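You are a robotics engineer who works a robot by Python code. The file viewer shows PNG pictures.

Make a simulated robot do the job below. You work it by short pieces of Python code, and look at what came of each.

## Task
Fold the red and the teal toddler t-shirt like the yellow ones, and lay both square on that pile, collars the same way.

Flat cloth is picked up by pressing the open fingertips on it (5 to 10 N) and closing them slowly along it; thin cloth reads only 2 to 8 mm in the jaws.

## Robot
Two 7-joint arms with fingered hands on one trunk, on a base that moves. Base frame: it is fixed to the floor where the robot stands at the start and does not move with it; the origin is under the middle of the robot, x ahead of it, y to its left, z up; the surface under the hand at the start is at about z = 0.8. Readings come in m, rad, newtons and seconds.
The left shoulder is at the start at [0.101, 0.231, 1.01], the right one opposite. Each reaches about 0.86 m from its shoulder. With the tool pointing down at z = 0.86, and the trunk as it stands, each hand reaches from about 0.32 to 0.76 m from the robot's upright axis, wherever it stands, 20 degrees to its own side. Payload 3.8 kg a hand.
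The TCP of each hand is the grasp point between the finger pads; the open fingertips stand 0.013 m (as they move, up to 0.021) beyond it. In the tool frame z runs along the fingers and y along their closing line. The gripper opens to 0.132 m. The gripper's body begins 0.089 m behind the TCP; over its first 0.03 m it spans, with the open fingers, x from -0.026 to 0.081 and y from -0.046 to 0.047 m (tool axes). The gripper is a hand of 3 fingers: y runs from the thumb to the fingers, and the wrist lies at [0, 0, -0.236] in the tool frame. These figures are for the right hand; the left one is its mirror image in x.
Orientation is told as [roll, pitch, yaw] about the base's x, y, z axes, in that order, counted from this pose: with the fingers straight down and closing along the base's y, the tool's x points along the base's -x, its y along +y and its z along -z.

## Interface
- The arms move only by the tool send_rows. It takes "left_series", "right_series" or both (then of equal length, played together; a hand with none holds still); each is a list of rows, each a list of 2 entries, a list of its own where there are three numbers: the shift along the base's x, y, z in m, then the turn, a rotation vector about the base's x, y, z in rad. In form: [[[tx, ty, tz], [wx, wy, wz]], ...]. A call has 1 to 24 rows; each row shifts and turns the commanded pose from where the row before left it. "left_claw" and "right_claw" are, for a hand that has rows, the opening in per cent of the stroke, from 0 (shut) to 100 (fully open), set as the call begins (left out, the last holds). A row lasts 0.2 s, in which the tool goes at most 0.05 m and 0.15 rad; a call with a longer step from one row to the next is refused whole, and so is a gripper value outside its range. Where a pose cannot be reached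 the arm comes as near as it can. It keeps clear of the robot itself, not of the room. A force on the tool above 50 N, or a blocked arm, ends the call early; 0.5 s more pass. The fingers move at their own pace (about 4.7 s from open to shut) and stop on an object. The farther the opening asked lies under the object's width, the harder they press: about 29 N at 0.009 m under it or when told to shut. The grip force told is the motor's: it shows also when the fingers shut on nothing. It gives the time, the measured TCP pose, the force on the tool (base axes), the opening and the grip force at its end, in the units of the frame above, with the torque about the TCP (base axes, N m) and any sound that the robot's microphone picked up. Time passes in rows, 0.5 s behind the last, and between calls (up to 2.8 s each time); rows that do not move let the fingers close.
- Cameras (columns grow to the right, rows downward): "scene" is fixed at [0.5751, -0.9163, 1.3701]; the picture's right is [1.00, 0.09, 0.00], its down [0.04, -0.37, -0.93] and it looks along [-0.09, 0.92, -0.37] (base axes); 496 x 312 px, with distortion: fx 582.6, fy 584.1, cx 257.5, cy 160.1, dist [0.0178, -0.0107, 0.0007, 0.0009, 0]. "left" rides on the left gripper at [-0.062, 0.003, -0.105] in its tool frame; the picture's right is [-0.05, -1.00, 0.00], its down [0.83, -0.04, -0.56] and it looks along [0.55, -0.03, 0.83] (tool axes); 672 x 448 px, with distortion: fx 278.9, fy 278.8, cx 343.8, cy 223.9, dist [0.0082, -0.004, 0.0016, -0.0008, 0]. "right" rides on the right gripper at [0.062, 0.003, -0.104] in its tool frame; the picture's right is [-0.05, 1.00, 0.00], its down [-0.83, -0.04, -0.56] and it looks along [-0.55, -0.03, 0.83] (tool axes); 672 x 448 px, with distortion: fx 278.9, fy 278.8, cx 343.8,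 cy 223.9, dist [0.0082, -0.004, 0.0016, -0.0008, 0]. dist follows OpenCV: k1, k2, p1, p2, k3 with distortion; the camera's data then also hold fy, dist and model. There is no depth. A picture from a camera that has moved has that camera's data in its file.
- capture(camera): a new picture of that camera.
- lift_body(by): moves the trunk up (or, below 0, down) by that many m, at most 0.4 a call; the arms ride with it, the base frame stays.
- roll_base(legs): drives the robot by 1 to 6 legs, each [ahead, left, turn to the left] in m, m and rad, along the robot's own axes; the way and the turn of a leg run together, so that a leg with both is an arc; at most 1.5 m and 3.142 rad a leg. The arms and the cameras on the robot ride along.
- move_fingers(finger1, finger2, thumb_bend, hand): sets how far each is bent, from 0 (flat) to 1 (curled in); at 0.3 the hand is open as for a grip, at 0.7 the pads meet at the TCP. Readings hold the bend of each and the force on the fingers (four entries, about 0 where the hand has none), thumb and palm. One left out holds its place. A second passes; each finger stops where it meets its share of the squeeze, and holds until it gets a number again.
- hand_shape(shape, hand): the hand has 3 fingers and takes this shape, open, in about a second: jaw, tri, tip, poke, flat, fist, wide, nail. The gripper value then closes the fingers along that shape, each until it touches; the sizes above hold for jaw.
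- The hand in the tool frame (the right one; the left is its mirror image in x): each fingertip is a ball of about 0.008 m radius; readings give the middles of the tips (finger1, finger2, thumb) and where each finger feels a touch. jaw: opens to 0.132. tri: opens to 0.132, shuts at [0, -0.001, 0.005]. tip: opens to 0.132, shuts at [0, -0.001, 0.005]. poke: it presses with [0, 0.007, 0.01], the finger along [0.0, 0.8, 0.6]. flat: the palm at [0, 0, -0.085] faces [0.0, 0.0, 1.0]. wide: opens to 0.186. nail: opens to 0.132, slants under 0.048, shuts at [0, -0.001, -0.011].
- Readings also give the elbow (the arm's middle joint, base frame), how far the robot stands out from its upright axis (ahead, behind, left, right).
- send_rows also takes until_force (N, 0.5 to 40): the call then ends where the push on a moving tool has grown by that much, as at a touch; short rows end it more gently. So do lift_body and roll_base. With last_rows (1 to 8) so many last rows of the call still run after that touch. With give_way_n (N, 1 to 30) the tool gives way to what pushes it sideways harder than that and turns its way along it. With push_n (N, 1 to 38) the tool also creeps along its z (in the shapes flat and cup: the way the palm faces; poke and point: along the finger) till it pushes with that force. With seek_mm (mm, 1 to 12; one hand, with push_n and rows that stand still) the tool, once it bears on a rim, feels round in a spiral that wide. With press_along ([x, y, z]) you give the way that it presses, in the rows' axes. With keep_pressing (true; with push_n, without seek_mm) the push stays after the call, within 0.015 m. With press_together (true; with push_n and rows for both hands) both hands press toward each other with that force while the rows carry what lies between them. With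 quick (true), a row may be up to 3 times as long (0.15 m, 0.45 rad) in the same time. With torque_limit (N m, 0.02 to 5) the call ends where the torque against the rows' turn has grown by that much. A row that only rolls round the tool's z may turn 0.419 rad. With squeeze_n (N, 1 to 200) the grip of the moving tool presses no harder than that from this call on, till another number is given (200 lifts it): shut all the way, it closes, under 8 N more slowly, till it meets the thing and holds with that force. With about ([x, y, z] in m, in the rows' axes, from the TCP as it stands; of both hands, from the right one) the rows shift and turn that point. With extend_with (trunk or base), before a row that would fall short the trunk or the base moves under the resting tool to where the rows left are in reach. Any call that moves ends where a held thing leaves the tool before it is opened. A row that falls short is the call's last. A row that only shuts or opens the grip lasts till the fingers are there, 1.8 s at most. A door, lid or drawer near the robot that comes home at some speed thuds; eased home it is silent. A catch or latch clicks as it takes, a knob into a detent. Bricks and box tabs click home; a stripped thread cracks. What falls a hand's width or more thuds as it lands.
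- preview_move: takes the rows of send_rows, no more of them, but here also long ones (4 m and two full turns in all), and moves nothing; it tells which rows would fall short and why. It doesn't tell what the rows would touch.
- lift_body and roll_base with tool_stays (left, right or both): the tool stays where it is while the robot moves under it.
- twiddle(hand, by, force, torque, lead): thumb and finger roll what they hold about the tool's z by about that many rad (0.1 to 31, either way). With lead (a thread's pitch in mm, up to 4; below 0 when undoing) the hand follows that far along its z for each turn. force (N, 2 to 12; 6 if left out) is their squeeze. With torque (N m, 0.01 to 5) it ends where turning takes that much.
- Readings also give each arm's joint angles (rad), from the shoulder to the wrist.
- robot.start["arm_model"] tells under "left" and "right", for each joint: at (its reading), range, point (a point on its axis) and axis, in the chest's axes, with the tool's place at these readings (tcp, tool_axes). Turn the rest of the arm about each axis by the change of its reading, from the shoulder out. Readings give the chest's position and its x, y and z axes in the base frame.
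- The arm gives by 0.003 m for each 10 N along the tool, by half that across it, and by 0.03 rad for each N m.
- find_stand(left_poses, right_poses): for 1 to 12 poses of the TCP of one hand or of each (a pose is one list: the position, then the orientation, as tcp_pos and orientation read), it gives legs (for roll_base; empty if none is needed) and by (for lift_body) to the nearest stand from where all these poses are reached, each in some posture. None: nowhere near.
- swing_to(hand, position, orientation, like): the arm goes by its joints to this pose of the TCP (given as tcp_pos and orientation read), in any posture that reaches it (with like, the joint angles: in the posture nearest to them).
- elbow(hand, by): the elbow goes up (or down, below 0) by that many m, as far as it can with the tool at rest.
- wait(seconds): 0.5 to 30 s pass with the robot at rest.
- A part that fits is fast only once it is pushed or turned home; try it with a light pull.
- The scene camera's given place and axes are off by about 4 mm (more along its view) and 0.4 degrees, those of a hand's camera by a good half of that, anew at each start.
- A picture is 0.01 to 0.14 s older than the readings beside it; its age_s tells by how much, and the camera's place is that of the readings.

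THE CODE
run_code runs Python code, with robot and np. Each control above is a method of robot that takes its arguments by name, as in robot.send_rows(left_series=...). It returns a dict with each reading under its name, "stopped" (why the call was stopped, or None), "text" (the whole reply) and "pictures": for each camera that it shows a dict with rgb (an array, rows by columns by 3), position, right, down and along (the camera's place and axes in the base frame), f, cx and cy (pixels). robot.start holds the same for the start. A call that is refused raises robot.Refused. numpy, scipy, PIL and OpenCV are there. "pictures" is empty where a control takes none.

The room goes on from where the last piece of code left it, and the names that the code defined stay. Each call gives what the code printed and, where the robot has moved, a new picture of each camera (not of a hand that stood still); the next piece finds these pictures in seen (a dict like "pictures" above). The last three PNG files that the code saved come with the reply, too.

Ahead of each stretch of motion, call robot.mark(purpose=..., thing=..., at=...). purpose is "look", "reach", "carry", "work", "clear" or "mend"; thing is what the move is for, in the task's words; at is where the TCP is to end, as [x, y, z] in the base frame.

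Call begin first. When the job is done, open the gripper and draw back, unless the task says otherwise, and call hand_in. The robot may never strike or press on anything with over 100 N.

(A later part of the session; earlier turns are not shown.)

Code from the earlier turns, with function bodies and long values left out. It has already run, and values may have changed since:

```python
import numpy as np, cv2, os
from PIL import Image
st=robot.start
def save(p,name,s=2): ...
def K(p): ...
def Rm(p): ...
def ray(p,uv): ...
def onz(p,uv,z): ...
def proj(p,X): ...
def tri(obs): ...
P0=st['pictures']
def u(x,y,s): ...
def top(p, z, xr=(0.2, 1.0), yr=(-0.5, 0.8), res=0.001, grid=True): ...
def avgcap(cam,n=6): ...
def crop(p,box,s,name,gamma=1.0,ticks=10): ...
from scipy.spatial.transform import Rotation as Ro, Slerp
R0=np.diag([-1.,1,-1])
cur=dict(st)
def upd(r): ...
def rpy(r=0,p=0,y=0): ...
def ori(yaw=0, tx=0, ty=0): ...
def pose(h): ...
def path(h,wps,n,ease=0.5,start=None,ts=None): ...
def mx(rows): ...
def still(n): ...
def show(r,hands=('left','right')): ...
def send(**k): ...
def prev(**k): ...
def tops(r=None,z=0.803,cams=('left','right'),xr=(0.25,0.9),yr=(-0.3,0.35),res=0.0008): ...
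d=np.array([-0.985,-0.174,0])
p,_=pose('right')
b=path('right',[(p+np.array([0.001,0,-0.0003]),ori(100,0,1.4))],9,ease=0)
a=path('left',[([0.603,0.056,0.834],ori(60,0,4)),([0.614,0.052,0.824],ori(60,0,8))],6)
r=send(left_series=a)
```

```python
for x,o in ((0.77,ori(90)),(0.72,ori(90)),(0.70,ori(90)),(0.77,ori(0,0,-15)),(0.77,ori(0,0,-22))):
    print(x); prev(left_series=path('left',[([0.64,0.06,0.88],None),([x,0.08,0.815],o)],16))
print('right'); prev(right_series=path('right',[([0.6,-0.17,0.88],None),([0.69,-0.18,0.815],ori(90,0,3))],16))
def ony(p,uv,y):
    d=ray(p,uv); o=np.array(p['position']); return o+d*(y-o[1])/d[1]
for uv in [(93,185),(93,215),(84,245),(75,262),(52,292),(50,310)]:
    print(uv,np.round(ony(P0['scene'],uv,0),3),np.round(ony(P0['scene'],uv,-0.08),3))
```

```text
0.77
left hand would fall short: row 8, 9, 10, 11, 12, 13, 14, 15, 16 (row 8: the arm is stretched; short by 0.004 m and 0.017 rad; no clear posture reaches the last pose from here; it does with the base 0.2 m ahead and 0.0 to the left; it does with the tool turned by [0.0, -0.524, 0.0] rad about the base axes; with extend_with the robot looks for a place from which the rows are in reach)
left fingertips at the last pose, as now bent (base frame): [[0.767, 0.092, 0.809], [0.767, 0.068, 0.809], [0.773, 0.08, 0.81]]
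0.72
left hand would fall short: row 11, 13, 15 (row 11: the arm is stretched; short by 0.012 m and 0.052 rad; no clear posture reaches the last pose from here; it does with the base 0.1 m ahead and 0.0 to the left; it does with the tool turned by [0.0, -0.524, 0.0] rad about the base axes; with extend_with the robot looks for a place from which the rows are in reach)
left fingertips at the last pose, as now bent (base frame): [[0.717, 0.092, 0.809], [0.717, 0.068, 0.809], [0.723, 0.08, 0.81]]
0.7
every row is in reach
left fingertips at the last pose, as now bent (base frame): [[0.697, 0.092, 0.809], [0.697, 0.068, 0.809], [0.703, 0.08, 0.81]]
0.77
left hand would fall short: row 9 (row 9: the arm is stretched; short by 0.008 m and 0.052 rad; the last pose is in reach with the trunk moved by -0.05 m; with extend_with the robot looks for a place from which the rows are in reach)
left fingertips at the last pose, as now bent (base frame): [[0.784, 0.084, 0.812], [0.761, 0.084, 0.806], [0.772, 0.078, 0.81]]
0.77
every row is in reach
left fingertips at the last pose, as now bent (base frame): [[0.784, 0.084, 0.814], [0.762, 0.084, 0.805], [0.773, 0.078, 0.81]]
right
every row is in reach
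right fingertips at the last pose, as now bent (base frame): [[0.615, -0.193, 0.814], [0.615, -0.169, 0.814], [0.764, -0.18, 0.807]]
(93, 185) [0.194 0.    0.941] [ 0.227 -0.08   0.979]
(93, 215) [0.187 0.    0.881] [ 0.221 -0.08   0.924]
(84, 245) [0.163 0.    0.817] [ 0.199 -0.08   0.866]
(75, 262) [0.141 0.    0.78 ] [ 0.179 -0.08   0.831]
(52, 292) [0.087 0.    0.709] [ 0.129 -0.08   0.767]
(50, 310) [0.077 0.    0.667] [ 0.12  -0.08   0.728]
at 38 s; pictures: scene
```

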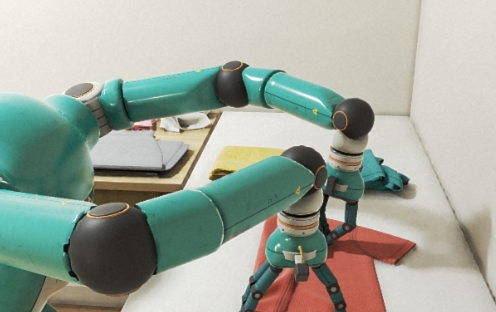

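```python
robot.mark(purpose='clear',thing='red t-shirt, near flap',at=[0.66,0.06,0.875])
a=path('left',[([0.626,0.046,0.825],ori(60,0,6)),([0.652,0.04,0.835],ori(60,0,2)),([0.675,0.06,0.875],ori(60,0,0))],14,ts=[0.35,0.65,1],ease=0)
b=path('right',[([0.557,-0.174,0.845],ori(98,0,1)),([0.60,-0.178,0.875],ori(90,0,3))],14,ts=[0.25,1],ease=0)
r=send(left_series=a,right_series=b,left_claw=24,right_claw=24,squeeze_n=200)
robot.mark(purpose='reach',thing='red t-shirt, far sleeve and hem corner',at=[0.75,0.06,0.875])
r=upd(robot.roll_base(legs=[[0.075,0,0]]));show(r);print(r['robot x, y, heading'],r['text'][:300])
tops()
```

```text
t 41.5 stopped None
left pos [0.676, 0.0609, 0.8756] ori [0.3, 0.0, 60.1] F [-0.2, -0.3, 0.2] w 0.0317 g 0.0 ff [0.0, 0.0, 0.0, 0.0, 0.0, 0.0]
right pos [0.6001, -0.1787, 0.8746] ori [3.1, 0.3, 90.1] F [-0.1, 0.4, -0.1] w 0.031 g 0.2 ff [0.0, 0.1, 0.0, 0.0, 0.0, 0.1]
t 43.1 stopped None
left pos [0.7492, 0.0605, 0.8752] ori [0.3, 0.0, 60.0] F [0.1, 0.0, 0.2] w 0.0317 g 0.1 ff [0.0, 0.1, 0.0, 0.0, 0.1, 0.0]
right pos [0.6734, -0.1786, 0.8747] ori [3.0, 0.2, 90.1] F [-0.2, 0.4, -0.4] w 0.031 g 0.0 ff [0.0, 0.0, 0.0, 0.0, 0.0, 0.0]
[0.075, 0.0031, 0.001] clock: 43.1
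left_tcp_pos: [0.7492, 0.0605, 0.8752]
left_orientation: [0.005, 0.0, 1.047]
left_wrist_force: [0.1, 0.0, 0.2]
left_moment: [-0.01, 0.01, -0.01]
left_width: 0.0317
left_grip_force: 0.1
left_shape: jaw
left_bend: [0.6, 0.61, 0.6]
left_finger forces: [0.0, 0.1, 0.0, 0.0, 0.1, 0.0]
left_fin
at 43 s; pictures: scene, right, left, top_left.png, top_right.png
```

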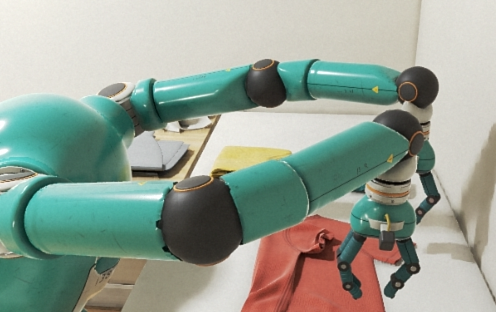

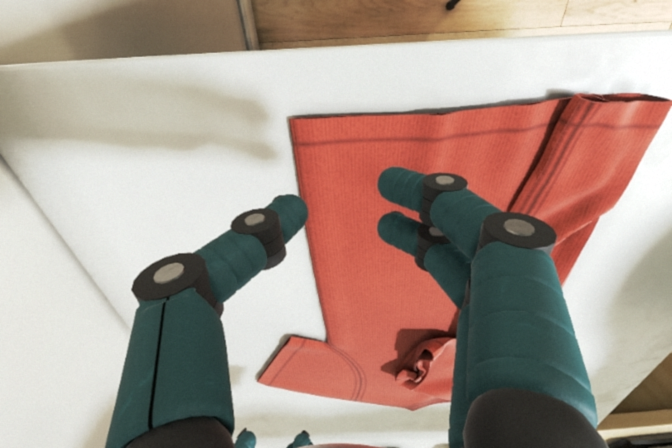

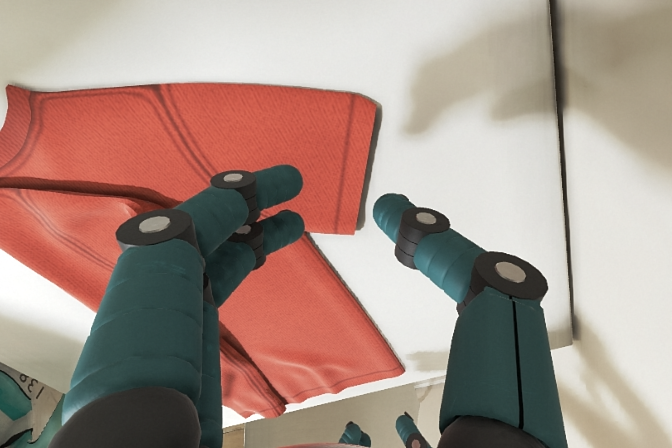

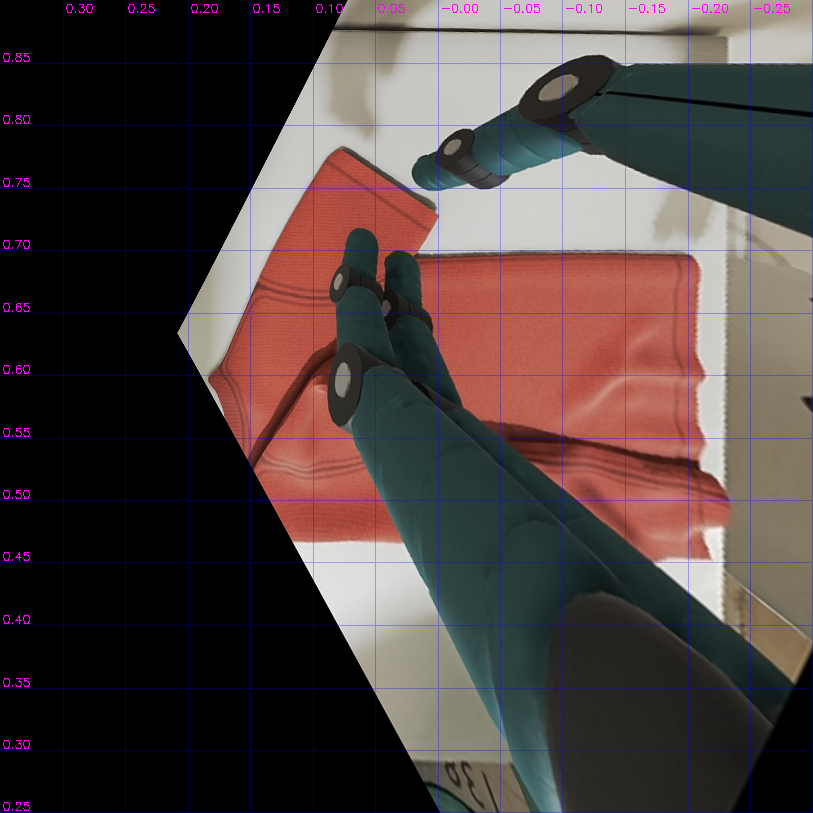

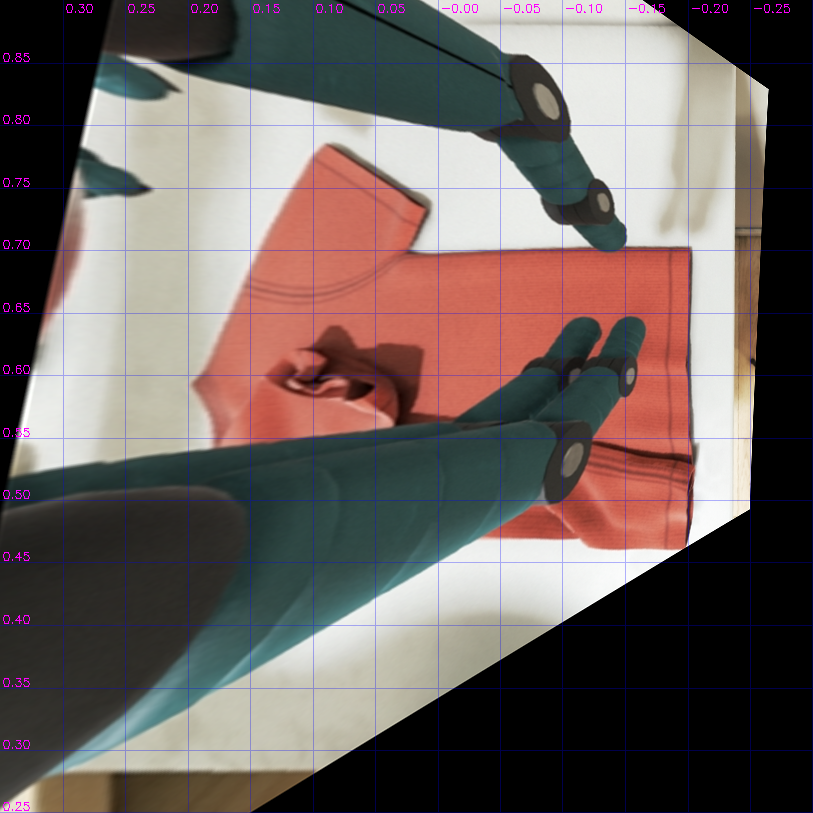

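```python
R_=avgcap('right',6);L_=avgcap('left',6);S=avgcap('scene')
crop(R_,(370,310,470,410),8,'a.png',0.8)
crop(S,(260,200,380,290),8,'c.png',0.8)
```

```text
at 43 s; pictures: a.png, c.png
```

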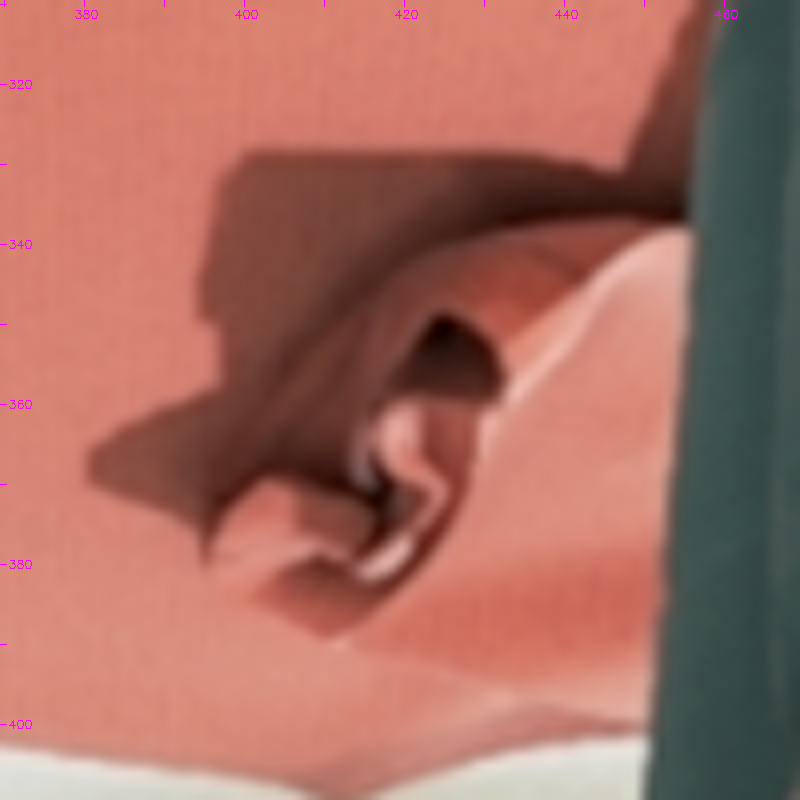

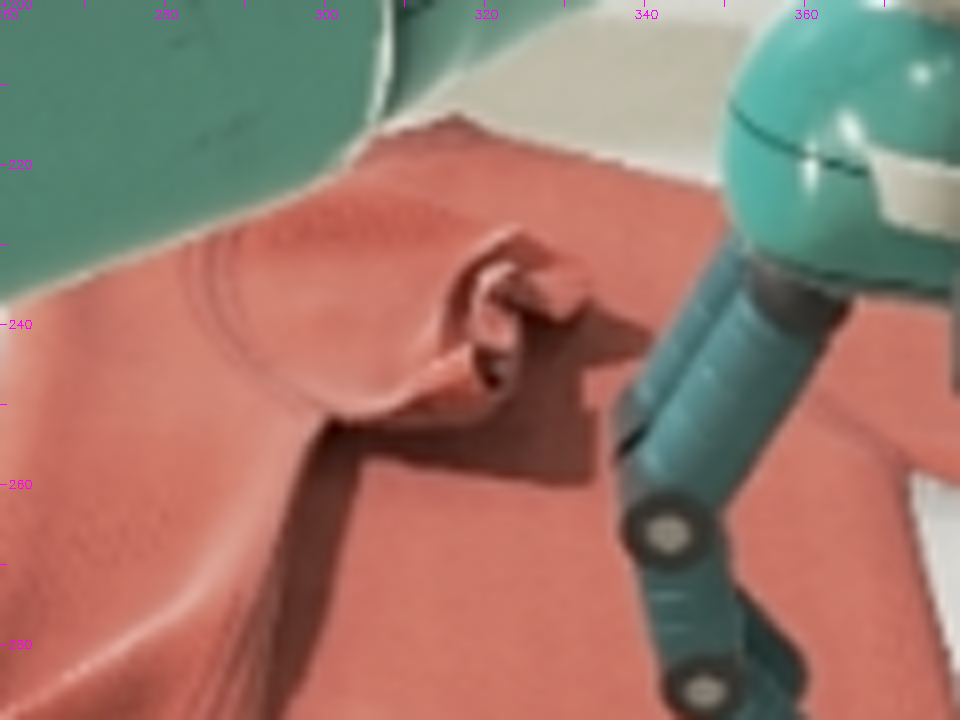

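```python
def E(yaw,roll=0,pitch=0): return Ro.from_euler('xyz',[roll,pitch,yaw],degrees=True)
robot.mark(purpose='reach',thing='red t-shirt, far sleeve and hem corner',at=[0.757,0.059,0.816])
a=path('left',[([0.757,0.059,0.821],E(55,5))],6);b=path('right',[([0.692,-0.181,0.821],E(90,5))],6)
prev(left_series=a,right_series=b)
r=send(left_series=a,right_series=b)
r=send(left_series=still(5),right_series=still(5),push_n=6)
print(r['left_moment'],r['right_moment'])
```

```text
left hand would fall short: row 5 (row 5: the arm is stretched; short by 0.004 m and 0.0 rad; the last pose is in reach with the trunk moved by -0.1 m; with extend_with the robot looks for a place from which the rows are in reach)
left fingertips at the last pose, as now bent (base frame): [[0.744, 0.083, 0.818], [0.731, 0.063, 0.818], [0.777, 0.045, 0.815]]
right fingertips at the last pose, as now bent (base frame): [[0.668, -0.193, 0.818], [0.668, -0.169, 0.818], [0.717, -0.181, 0.815]]
t 44.8 stopped None
left pos [0.7547, 0.0597, 0.8311] ori [4.1, -0.1, 56.0] F [-0.1, 0.1, 0.7] w 0.0317 g 0.1 ff [0.0, 0.1, 0.1, 0.1, 0.0, 0.0]
right pos [0.6897, -0.1808, 0.8273] ori [4.9, 0.3, 90.1] F [0.0, 0.5, -0.4] w 0.031 g 0.0 ff [0.1, 0.0, 0.1, 0.0, 0.0, 0.0]
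t 46.2 stopped None
left pos [0.7541, 0.0598, 0.8192] ori [4.1, -0.1, 56.0] F [-0.2, 0.1, 0.2] w 0.0317 g 0.1 ff [0.1, 0.0, 0.0, 0.0, 0.0, 0.0]
right pos [0.6896, -0.1809, 0.8186] ori [4.5, 0.3, 90.0] F [1.1, -0.4, 6.6] w 0.0317 g 0.0 ff [0.1, 0.0, 0.0, 0.1, 6.7, 0.0]
[-0.01, -0.02, 0.0] [-0.08, -0.23, -0.02]
at 46 s; pictures: scene, right, left
```

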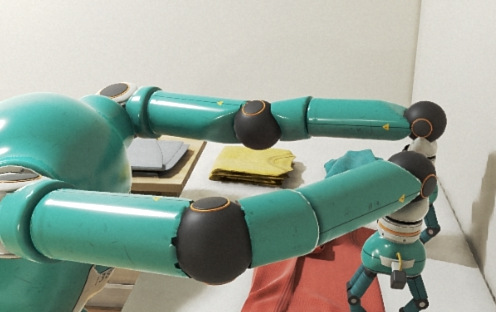

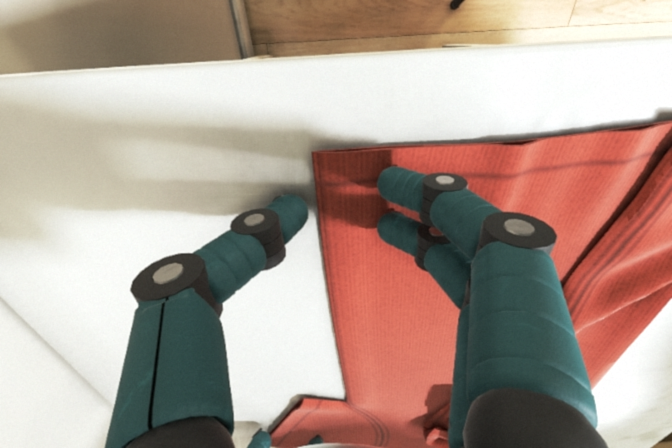

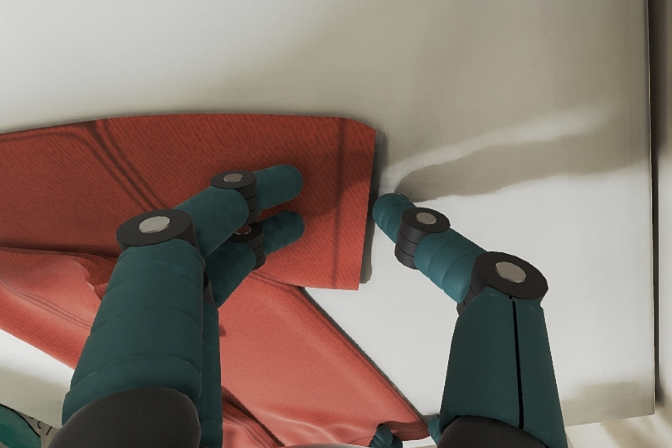

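```python
pl,_=pose('left');pr,_=pose('right')
a=path('left',[(pl+[0.001,-0.001,0],E(55,2.5))],2)+still(3);b=path('right',[(pr,E(90,2.0))],2)+still(3)
r=send(left_series=a,right_series=b,push_n=7)
print(r['left_moment'],r['right_moment'])
```

```text
t 46.9 stopped None
left pos [0.7556, 0.0594, 0.8175] ori [3.8, 0.4, 55.5] F [0.0, 0.0, 0.3] w 0.0317 g 0.0 ff [0.0, 0.0, 0.1, 0.0, 0.0, 0.0]
right pos [0.6893, -0.1805, 0.8175] ori [3.2, -0.1, 89.8] F [0.4, -0.4, 4.8] w 0.0324 g 0.1 ff [0.0, 0.0, 0.0, 0.1, 4.7, 0.1]
[0.0, 0.0, 0.01] [-0.07, -0.16, 0.0]
at 47 s; pictures: scene
```

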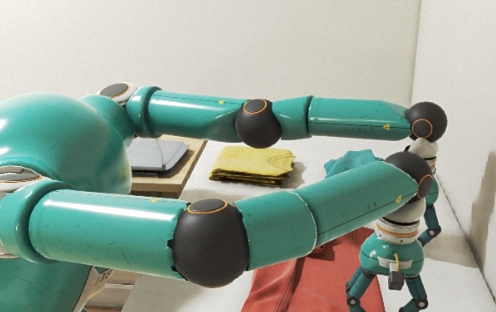

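```python
print(r['text'])
```

```text
clock: 46.9
left_tcp_pos: [0.7556, 0.0594, 0.8175]
left_orientation: [0.066, 0.007, 0.969]
left_wrist_force: [0.0, 0.0, 0.3]
left_moment: [0.0, 0.0, 0.01]
left_width: 0.0317
left_grip_force: 0.0
left_shape: jaw
left_bend: [0.6, 0.61, 0.6]
left_finger forces: [0.0, 0.0, 0.1, 0.0, 0.0, 0.0]
left_fingertips: [[-0.0112, 0.0242, 0.0049], [0.0117, 0.0219, 0.005], [-0.0005, -0.0248, 0.0039]]
left_joint angles: [2.281, 0.223, -1.717, 0.061, -1.173, 1.703, -0.278]
left_elbow: [0.4801, 0.121, 1.0208]
left hand out of reach, approached as far as the arm can: row 1 (row 1: joint 4 at its end (1 is at the shoulder); short by 0.0 m and 0.0 rad)
right_tcp_pos: [0.6893, -0.1805, 0.8175]
right_orientation: [0.056, -0.002, 1.568]
right_wrist_force: [0.4, -0.4, 4.8]
right_moment: [-0.07, -0.16, 0.0]
right_width: 0.0324
right_grip_force: 0.1
right_shape: jaw
right_bend: [0.6, 0.61, 0.6]
right_finger forces: [0.0, 0.0, 0.0, 0.1, 4.7, 0.1]
right_fingertips: [[0.0129, 0.0237, 0.0044], [-0.0121, 0.0238, 0.0054], [-0.0002, -0.0245, 0.0045]]
right_touch: [-, -, [-0.001, -0.0274, 0.0139]]
right_joint angles: [2.152, 1.002, -1.407, 1.293, 1.766, -1.614, -2.368]
right_elbow: [0.4688, -0.3669, 1.0478]
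left joints allow a turn about the tool's z of: [2.618, -3.142]
right joints allow a turn about the tool's z of: [5.411, -0.524]
trunk travel left (down, up): [-0.292, 0.19]
robot x, y, heading: [0.0752, 0.0031, 0.001]
stands out: [0.74, 0.29, 0.31, 0.44]
chest position: [0.1298, 0.0001, 0.9956]
chest axes: [[0.8396, 0.0, -0.5431], [0.0, 1.0, -0.0001], [0.5431, 0.0001, 0.8396]]
at 47 s; pictures: none, as the robot has not moved
```

```python
pl,_=pose('left');pr,_=pose('right')
a=path('left',[(pl+[-0.002,0.001,0],E(55,1.5))],1)+still(5);b=path('right',[(pr,E(90,1.5))],1)+still(5)
r=send(left_series=a,right_series=b,push_n=7)
print(r['left_moment'],r['right_moment'],r['left_joint angles'])
```

```text
t 47.7 stopped None
left pos [0.7571, 0.059, 0.8171] ori [3.4, 0.0, 55.4] F [0.2, 0.0, 0.3] w 0.0317 g 0.1 ff [0.1, 0.0, 0.0, 0.0, 0.0, 0.1]
right pos [0.689, -0.1806, 0.8173] ori [1.8, -0.1, 90.0] F [-0.3, -0.7, 5.6] w 0.0317 g 0.0 ff [0.1, 0.1, 0.0, 0.0, 3.6, 0.0]
[-0.01, 0.03, 0.0] [-0.04, -0.07, -0.01] [2.279, 0.208, -1.719, 0.033, -1.176, 1.7, -0.29]
at 48 s; pictures: scene
```

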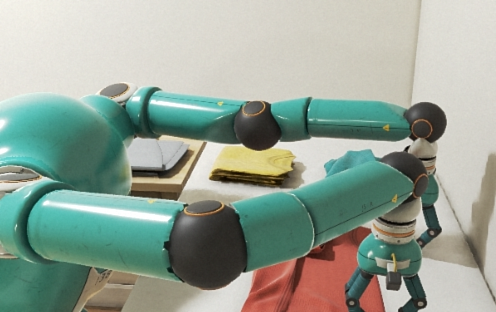

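```python
print([l for l in r['text'].split('\n') if 'reach' in l])
pl,_=pose('left')
a=path('left',[(np.array([0.754,0.060,0.8171]),E(55,0.5))],2)
r=send(left_series=a)
print(r['left_joint angles'],[l for l in r['text'].split('\n') if 'reach' in l])
```

```text
['left hand out of reach, approached as far as the arm can: row 1 (row 1: joint 4 at its end (1 is at the shoulder); short by 0.002 m and 0.035 rad)']
t 48.6 stopped None
left pos [0.7576, 0.0597, 0.8176] ori [3.4, 0.0, 55.5] F [0.1, 0.1, 0.1] w 0.0317 g 0.1 ff [0.0, 0.1, 0.1, 0.0, 0.0, 0.0]
right pos [0.689, -0.1806, 0.8174] ori [1.8, -0.1, 90.0] F [-0.6, -1.2, 5.9] w 0.031 g 0.0 ff [0.0, 0.1, 0.0, 0.0, 4.7, 0.1]
[2.281, 0.216, -1.719, 0.049, -1.176, 1.698, -0.284] []
at 49 s; pictures: scene
```

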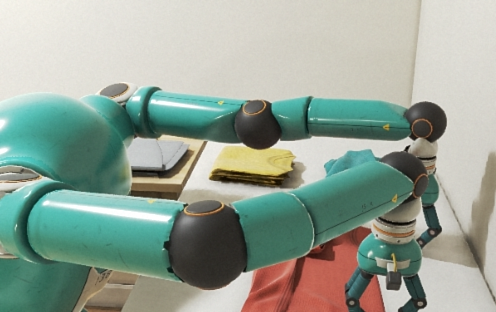

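```python
print(r['text'])
prev(left_series=still(1))
pl,rl=pose('left')
for t in r['left_fingertips']: print(np.round(pl+rl.as_matrix()@R0@np.array(t),4))
```

```text
clock: 48.6
left_tcp_pos: [0.7576, 0.0597, 0.8176]
left_orientation: [0.059, 0.0, 0.969]
left_wrist_force: [0.1, 0.1, 0.1]
left_moment: [-0.03, 0.02, 0.0]
left_width: 0.0317
left_grip_force: 0.1
left_shape: jaw
left_bend: [0.6, 0.61, 0.6]
left_finger forces: [0.0, 0.1, 0.1, 0.0, 0.0, 0.0]
left_fingertips: [[-0.0112, 0.0242, 0.0049], [0.0117, 0.0219, 0.005], [-0.0005, -0.0248, 0.0039]]
left_joint angles: [2.281, 0.216, -1.719, 0.049, -1.176, 1.698, -0.284]
left_elbow: [0.4801, 0.119, 1.02]
right_tcp_pos: [0.689, -0.1806, 0.8174]
right_orientation: [0.032, -0.002, 1.571]
right_wrist_force: [-0.6, -1.2, 5.9]
right_moment: [-0.04, -0.11, -0.03]
right_width: 0.031
right_grip_force: 0.0
right_shape: jaw
right_bend: [0.61, 0.61, 0.61]
right_finger forces: [0.0, 0.1, 0.0, 0.0, 4.7, 0.1]
right_fingertips: [[0.0129, 0.0237, 0.0044], [-0.0121, 0.0238, 0.0054], [-0.0002, -0.0245, 0.0045]]
right_touch: [-, -, [0.0015, -0.0276, 0.014]]
right_joint angles: [2.149, 1.019, -1.405, 1.33, 1.751, -1.593, -2.353]
right_elbow: [0.4661, -0.372, 1.048]
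left joints allow a turn about the tool's z of: [2.793, -3.142]
trunk travel left (down, up): [-0.292, 0.19]
robot x, y, heading: [0.0752, 0.0031, 0.001]
stands out: [0.75, 0.29, 0.31, 0.44]
chest position: [0.1297, 0.0001, 0.9956]
chest axes: [[0.8397, -0.0001, -0.543], [0.0, 1.0, -0.0001], [0.543, 0.0001, 0.8397]]
every row is in reach
left fingertips at the last pose, as now bent (base frame): [[0.744, 0.082, 0.814], [0.732, 0.062, 0.814], [0.778, 0.045, 0.812]]
[0.7438 0.0828 0.8141]
[0.7327 0.0626 0.8139]
[0.7781 0.0462 0.8122]
at 49 s; pictures: scene
```

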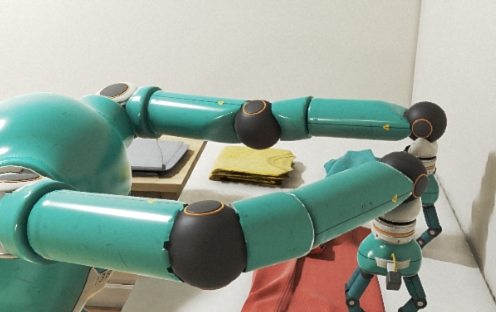

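```python
a=path('left',[(np.array([0.7535,0.0615,0.818]),E(55,-1.0))],1)+still(1)
r=send(left_series=a)
print(r['left_joint angles'],[l for l in r['text'].split('\n') if 'reach' in l])
```

```text
t 49.5 stopped None
left pos [0.7575, 0.0593, 0.8176] ori [3.4, 0.0, 55.5] F [0.2, 0.2, 0.2] w 0.0317 g 0.0 ff [0.0, 0.0, 0.1, 0.0, 0.0, 0.0]
right pos [0.689, -0.1805, 0.8174] ori [1.9, -0.2, 90.0] F [-0.2, -0.4, 5.7] w 0.032 g 0.2 ff [0.0, 0.0, 0.1, 0.0, 1.3, 0.1]
[2.281, 0.216, -1.719, 0.047, -1.175, 1.698, -0.284] ['left hand out of reach, approached as far as the arm can: row 1 (row 1: joint 4 at its end (1 is at the shoulder); short by 0.005 m and 0.07 rad)']
at 49 s; pictures: scene
```

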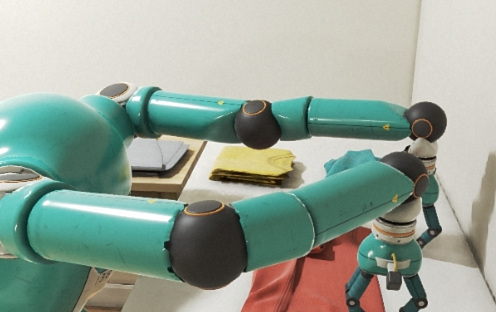

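```python
AM=st['arm_model']
def fk(h,q,chest=None):
    m=AM[h]; T=np.eye(4); pts=[]
    for i in range(7):
        a=np.array(m['axis'][i]);a/=np.linalg.norm(a);p=np.array(m['point'][i])
        pts.append(T[:3,:3]@p+T[:3,3])
        Ti=np.eye(4);Ti[:3,:3]=Ro.from_rotvec(a*(q[i]-m['at'][i])).as_matrix();Ti[:3,3]=p-Ti[:3,:3]@p
        T=T@Ti
    C=np.array(cur['chest axes']).T if chest is None else chest[1]; c=np.array(cur['chest position']) if chest is None else chest[0]
    tcp=C@(T[:3,:3]@np.array(m['tcp'])+T[:3,3])+c
    Rt=C@T[:3,:3]@np.array(m['tool_axes']).T
    return tcp,Rt,np.array([C@p+c for p in pts])
q=np.array(cur['left_joint angles']);t,Rt,pts=fk('left',q);print(t,pts.round(3))
for j4 in (0.035,0.1,0.2,0.3,0.4,0.5,0.6,0.8):
    q2=q.copy();q2[3]=j4;_,_,p2=fk('left',q2);print(j4,np.linalg.norm(p2[5]-p2[1]).round(4))
for d in ([-0.01,0.005,0.0],[-0.02,0.01,0.01],[0,0,0.03],[-0.01,0.005,0.03]):
    print(d);prev(left_series=[[d,[0,0,0]]]+still(1))
```

```text
[0.75752705 0.05927807 0.81772626] [[0.146 0.174 0.985]
 [0.177 0.233 1.003]
 [0.27  0.207 1.012]
 [0.479 0.119 1.021]
 [0.577 0.115 1.039]
 [0.769 0.052 1.054]
 [0.766 0.053 0.999]]
0.035 0.6209
0.1 0.6221
0.2 0.6227
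0.3 0.6218
0.4 0.6193
0.5 0.6153
0.6 0.6098
0.8 0.5941
[-0.01, 0.005, 0.0]
left hand would fall short: row 1 (row 1: joint 4 at its end (1 is at the shoulder); short by 0.011 m and 0.0 rad; another posture of the arm reaches the last pose; with extend_with the robot looks for a place from which the rows are in reach)
left fingertips at the last pose, as now bent (base frame): [[0.735, 0.087, 0.814], [0.722, 0.067, 0.814], [0.768, 0.05, 0.812]]
[-0.02, 0.01, 0.01]
left hand would fall short: row 1 (row 1: joint 4 at its end (1 is at the shoulder); short by 0.024 m and 0.0 rad; another posture of the arm reaches the last pose; with extend_with the robot looks for a place from which the rows are in reach)
left fingertips at the last pose, as now bent (base frame): [[0.725, 0.092, 0.824], [0.712, 0.072, 0.824], [0.758, 0.055, 0.822]]
[0, 0, 0.03]
every row is in reach
left fingertips at the last pose, as now bent (base frame): [[0.745, 0.082, 0.844], [0.732, 0.062, 0.844], [0.778, 0.045, 0.842]]
[-0.01, 0.005, 0.03]
left hand would fall short: row 1 (row 1: joint 4 at its end (1 is at the shoulder); short by 0.022 m and 0.0 rad; another posture of the arm reaches the last pose; with extend_with the robot looks for a place from which the rows are in reach)
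left fingertips at the last pose, as now bent (base frame): [[0.735, 0.087, 0.844], [0.722, 0.067, 0.844], [0.768, 0.05, 0.842]]
at 49 s; pictures: scene
```

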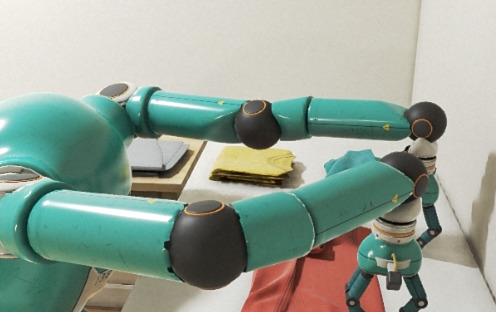

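```python
from scipy.optimize import least_squares
def ik(h,pos,rot,q0,chest=None,w=0.003):
    Rt=rot.as_matrix()@R0; rg=np.array(AM[h]['range'])
    def f(q):
        t,R,_=fk(h,q,chest); return np.r_[t-pos,0.3*Ro.from_matrix(R@Rt.T).as_rotvec(),w*(q-q0)]
    s=least_squares(f,np.clip(q0,rg[:,0]+0.02,rg[:,1]-0.02),bounds=(rg[:,0]+0.01,rg[:,1]-0.01))
    return s.x,np.linalg.norm(s.fun[:6])
robot.mark(purpose='mend',thing='left elbow, for the red t-shirt\'s far sleeve',at=[0.7545,0.0605,0.835])
r=send(left_series=[[[0,0,0.011],[0,0,0]]]*2)
q=np.array(cur['left_joint angles']);q0=q.copy();q0[3]=0.6
tp=np.array([0.7545,0.0605,0.835])
q1,e=ik('left',tp,E(55,1.5),q0);print(q,q1.round(3),e)
for s in np.linspace(0,1,6): print(fk('left',q+(q1-q)*s)[0].round(4))
r=upd(robot.swing_to(hand='left',position=tp.tolist(),orientation=np.radians([1.5,0,55]).tolist(),like=q1.tolist()));show(r);print(r['left_joint angles'])
```

```text
t 50.5 stopped None
left pos [0.7573, 0.0583, 0.8395] ori [3.2, -0.1, 55.4] F [0.1, 0.1, 0.5] w 0.0317 g 0.1 ff [0.0, 0.0, 0.0, 0.1, 0.1, 0.0]
right pos [0.6897, -0.1804, 0.8175] ori [1.7, -0.2, 90.0] F [0.8, -1.1, 6.1] w 0.0317 g 0.0 ff [0.1, 0.0, 0.1, 0.0, 4.4, 0.1]
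[ 2.323  0.291 -1.709  0.188 -1.171  1.7   -0.215] [ 2.337  0.47  -1.698  0.556 -1.167  1.594 -0.052] 3.096714074433756e-05
[0.7576 0.0584 0.8395]
[0.7588 0.0589 0.8386]
[0.759  0.0594 0.8376]
[0.7584 0.0598 0.8367]
[0.7569 0.0601 0.8359]
[0.7545 0.0605 0.835 ]
t 51.9 stopped None
left pos [0.7542, 0.0607, 0.8354] ori [1.5, 0.1, 55.1] F [0.1, 0.1, 0.3] w 0.0317 g 0.0 ff [0.0, 0.1, 0.0, 0.0, 0.1, 0.0]
right pos [0.6889, -0.1808, 0.8168] ori [2.1, -0.2, 90.1] F [-0.2, -0.5, 5.3] w 0.0328 g 0.2 ff [0.0, 0.0, 0.1, 0.0, 0.3, 0.0]
[2.346, 0.473, -1.71, 0.559, -1.154, 1.593, -0.051]
at 52 s; pictures: scene, left
```

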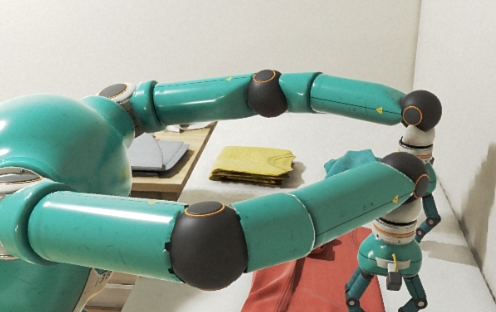

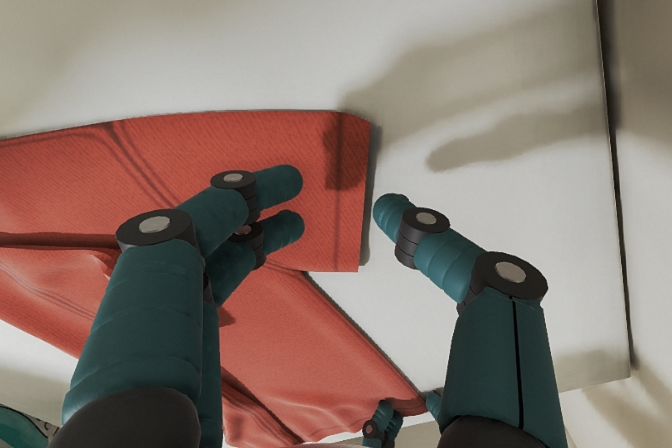

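```python
robot.mark(purpose='work',thing='red t-shirt, pinch the far side',at=[0.742,0.069,0.815])
r=send(left_series=path('left',[([0.7545,0.0605,0.8175],E(55,1.5))],3))
r=send(left_series=still(5),push_n=7);print(r['left_moment'],r['left_joint angles'])
if r['left_wrist_force'][2]>3:
    dl=np.array([-np.sin(np.radians(55)),np.cos(np.radians(55)),0])
    a=[[(dl*0.0026).tolist(),[0,0,0]] for i in range(6)]+still(3)
    b=[[[-0.0026,0,0],[0,0,0]] for i in range(6)]+still(3)
    r=send(left_series=a,right_series=b,push_n=7,left_claw=0,right_claw=0,squeeze_n=12)
    print(r['left_fingertips'],r['right_fingertips'])
```

```text
t 53.0 stopped None
left pos [0.7544, 0.0606, 0.8177] ori [1.5, 0.1, 55.0] F [0.3, 0.2, 0.2] w 0.0317 g 0.1 ff [0.0, 0.1, 0.1, 0.0, 0.0, 0.0]
right pos [0.6889, -0.1808, 0.817] ori [2.0, -0.1, 90.0] F [-0.6, -0.3, 6.3] w 0.0324 g 0.0 ff [0.1, 0.0, 0.0, 0.0, 3.0, 0.0]
t 54.6 stopped None
left pos [0.7545, 0.0609, 0.8137] ori [1.5, 0.0, 55.0] F [1.1, 0.5, 7.6] w 0.0313 g 0.0 ff [0.0, 0.1, 0.0, 0.1, 2.9, 0.0]
right pos [0.6887, -0.1807, 0.8172] ori [1.9, -0.2, 90.0] F [-0.2, -0.4, 5.5] w 0.0331 g 0.0 ff [0.0, 0.1, 0.1, 0.0, 1.6, 0.0]
[-0.01, 0.03, 0.0] [2.314, 0.476, -1.712, 0.586, -1.164, 1.555, -0.037]
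t 56.9 stopped None
left pos [0.7413, 0.0692, 0.8145] ori [1.5, 0.1, 55.1] F [-0.7, 0.3, 6.4] w 0.0 g 11.8 ff [0.0, 0.0, 0.1, 0.0, 0.0, 0.0]
right pos [0.6727, -0.1801, 0.8179] ori [1.8, -0.3, 90.1] F [-0.7, 0.6, 6.9] w 0.0 g 12.1 ff [0.0, 0.1, 0.0, 0.0, 0.3, 0.0]
[[-0.0122, 0.005, 0.0064], [0.0129, 0.0039, 0.0061], [0.0002, -0.008, 0.0049]] [[0.0114, 0.0053, 0.0052], [-0.0122, 0.0065, 0.0066], [-0.0008, -0.0079, 0.0054]]
at 57 s; pictures: scene, right, left
```

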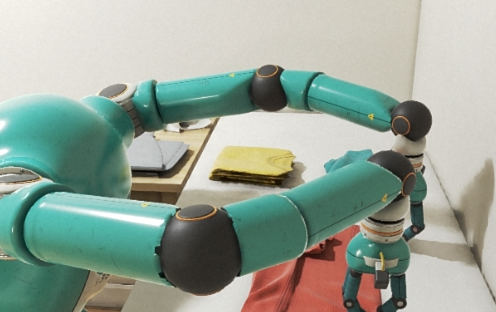

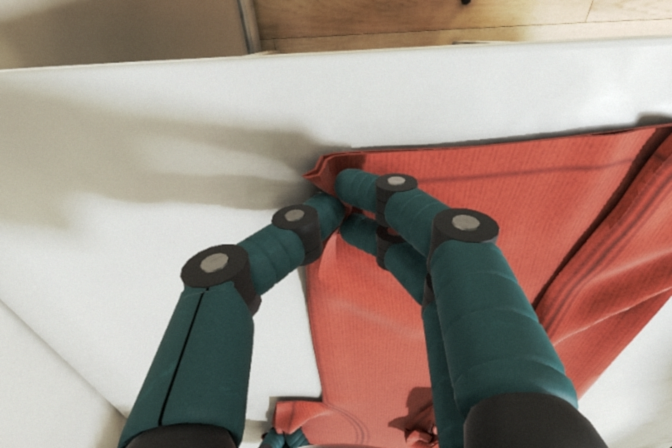

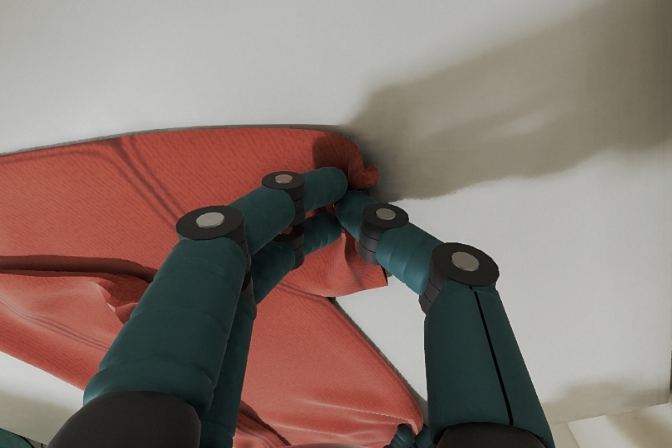

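```python
robot.mark(purpose='work',thing='red t-shirt, fold the far side in',at=[0.53,0.069,0.84])
ts=[0.25,0.5,0.75,1]
a=path('left',[([0.705,0.069,0.877],E(70,-6)),([0.63,0.069,0.908],E(90,-14)),([0.562,0.069,0.885],E(108,-21)),([0.53,0.069,0.842],E(120,-26))],16,ts=ts)
b=path('right',[([0.662,-0.18,0.84],E(90,-7)),([0.638,-0.18,0.852],E(90,-15)),([0.614,-0.18,0.844],E(90,-22)),([0.604,-0.18,0.829],E(90,-28))],16,ts=ts)
print(mx(a),mx(b));p=prev(left_series=a,right_series=b)
if 'every row' in p['text']:
    r=send(left_series=a,right_series=b)
    tops()
```

```text
(np.float64(0.0279), np.float64(0.12)) (np.float64(0.0092), np.float64(0.045))
every row is in reach
left fingertips at the last pose, as now bent (base frame): [[0.523, 0.079, 0.83], [0.534, 0.057, 0.83], [0.538, 0.073, 0.836]]
right fingertips at the last pose, as now bent (base frame): [[0.603, -0.193, 0.819], [0.602, -0.169, 0.817], [0.614, -0.181, 0.825]]
t 60.6 stopped None
left pos [0.5308, 0.0693, 0.8375] ori [-26.0, -0.1, 119.7] F [0.2, 0.3, 0.2] w 0.0 g 11.9 ff [0.0, 0.1, 0.1, 0.1, 0.0, 0.1]
right pos [0.6045, -0.1802, 0.8254] ori [-27.8, 0.5, 89.9] F [0.3, -3.3, 1.3] w 0.0 g 11.7 ff [0.1, 0.0, 0.0, 0.0, 0.0, 0.0]
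at 61 s; pictures: scene, right, left, top_left.png, top_right.png
```

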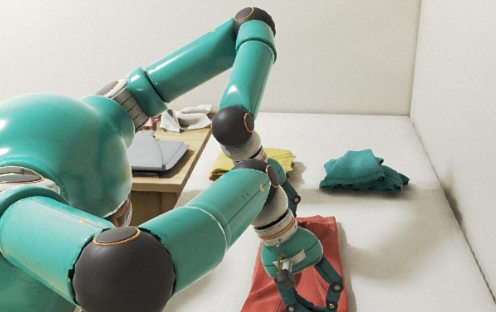

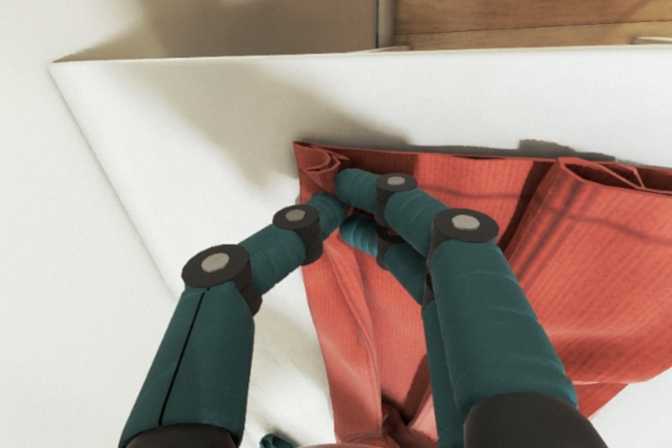

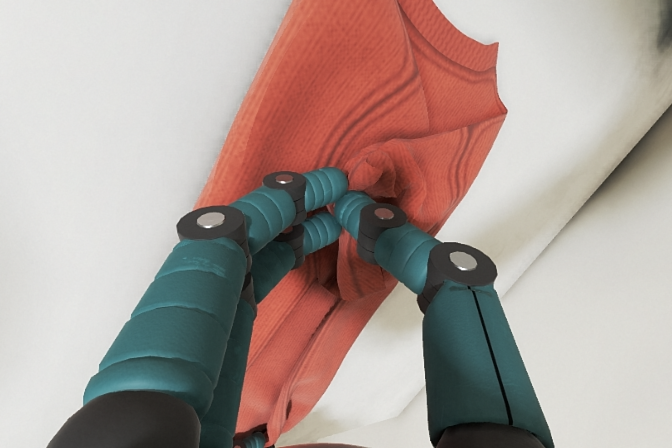

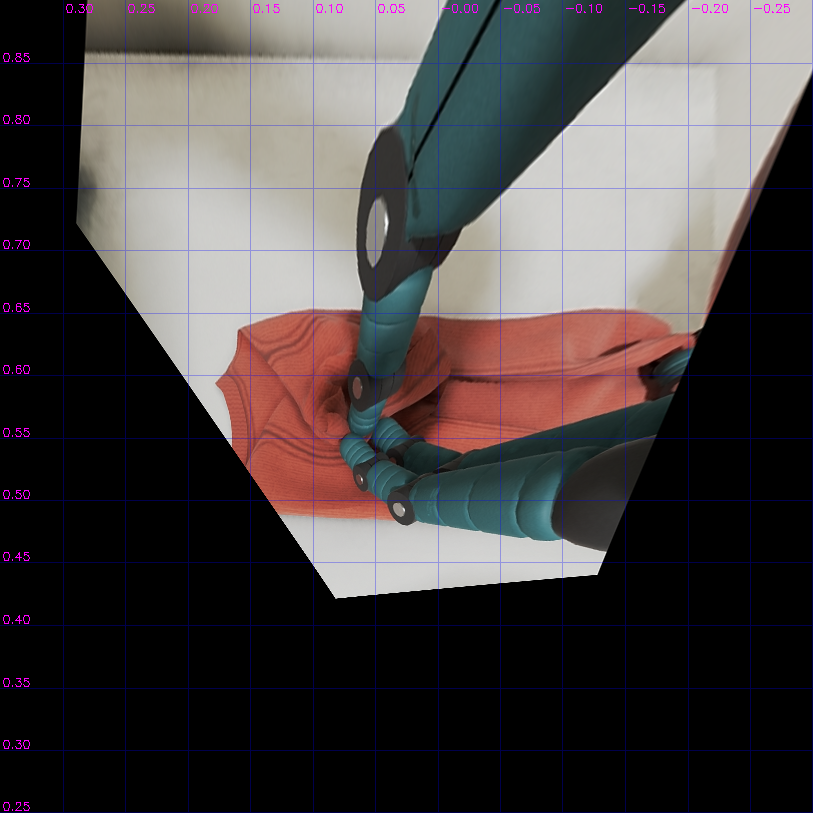

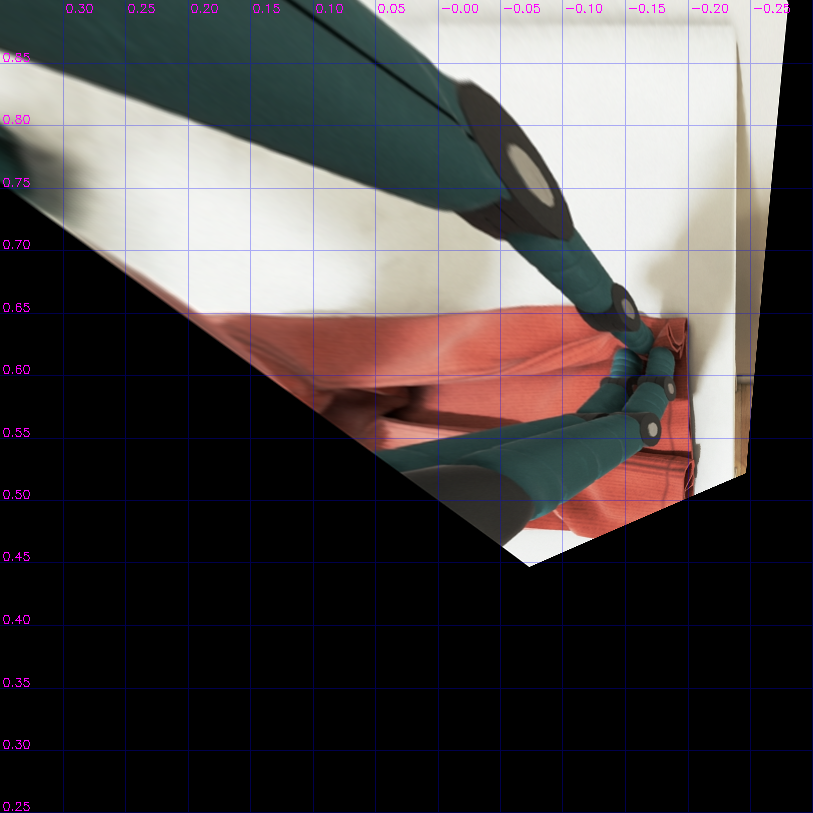

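```python
S=avgcap('scene')
Image.fromarray(top(S,0.808,(0.35,0.8),(-0.2,0.3),0.0006)).save('a.png')
crop(last_right,(270,120,420,448),3,'b.png',0.8)
crop(last_left,(280,60,520,330),4,'c.png',0.8)
```

```text
at 61 s; pictures: a.png, b.png, c.png
```

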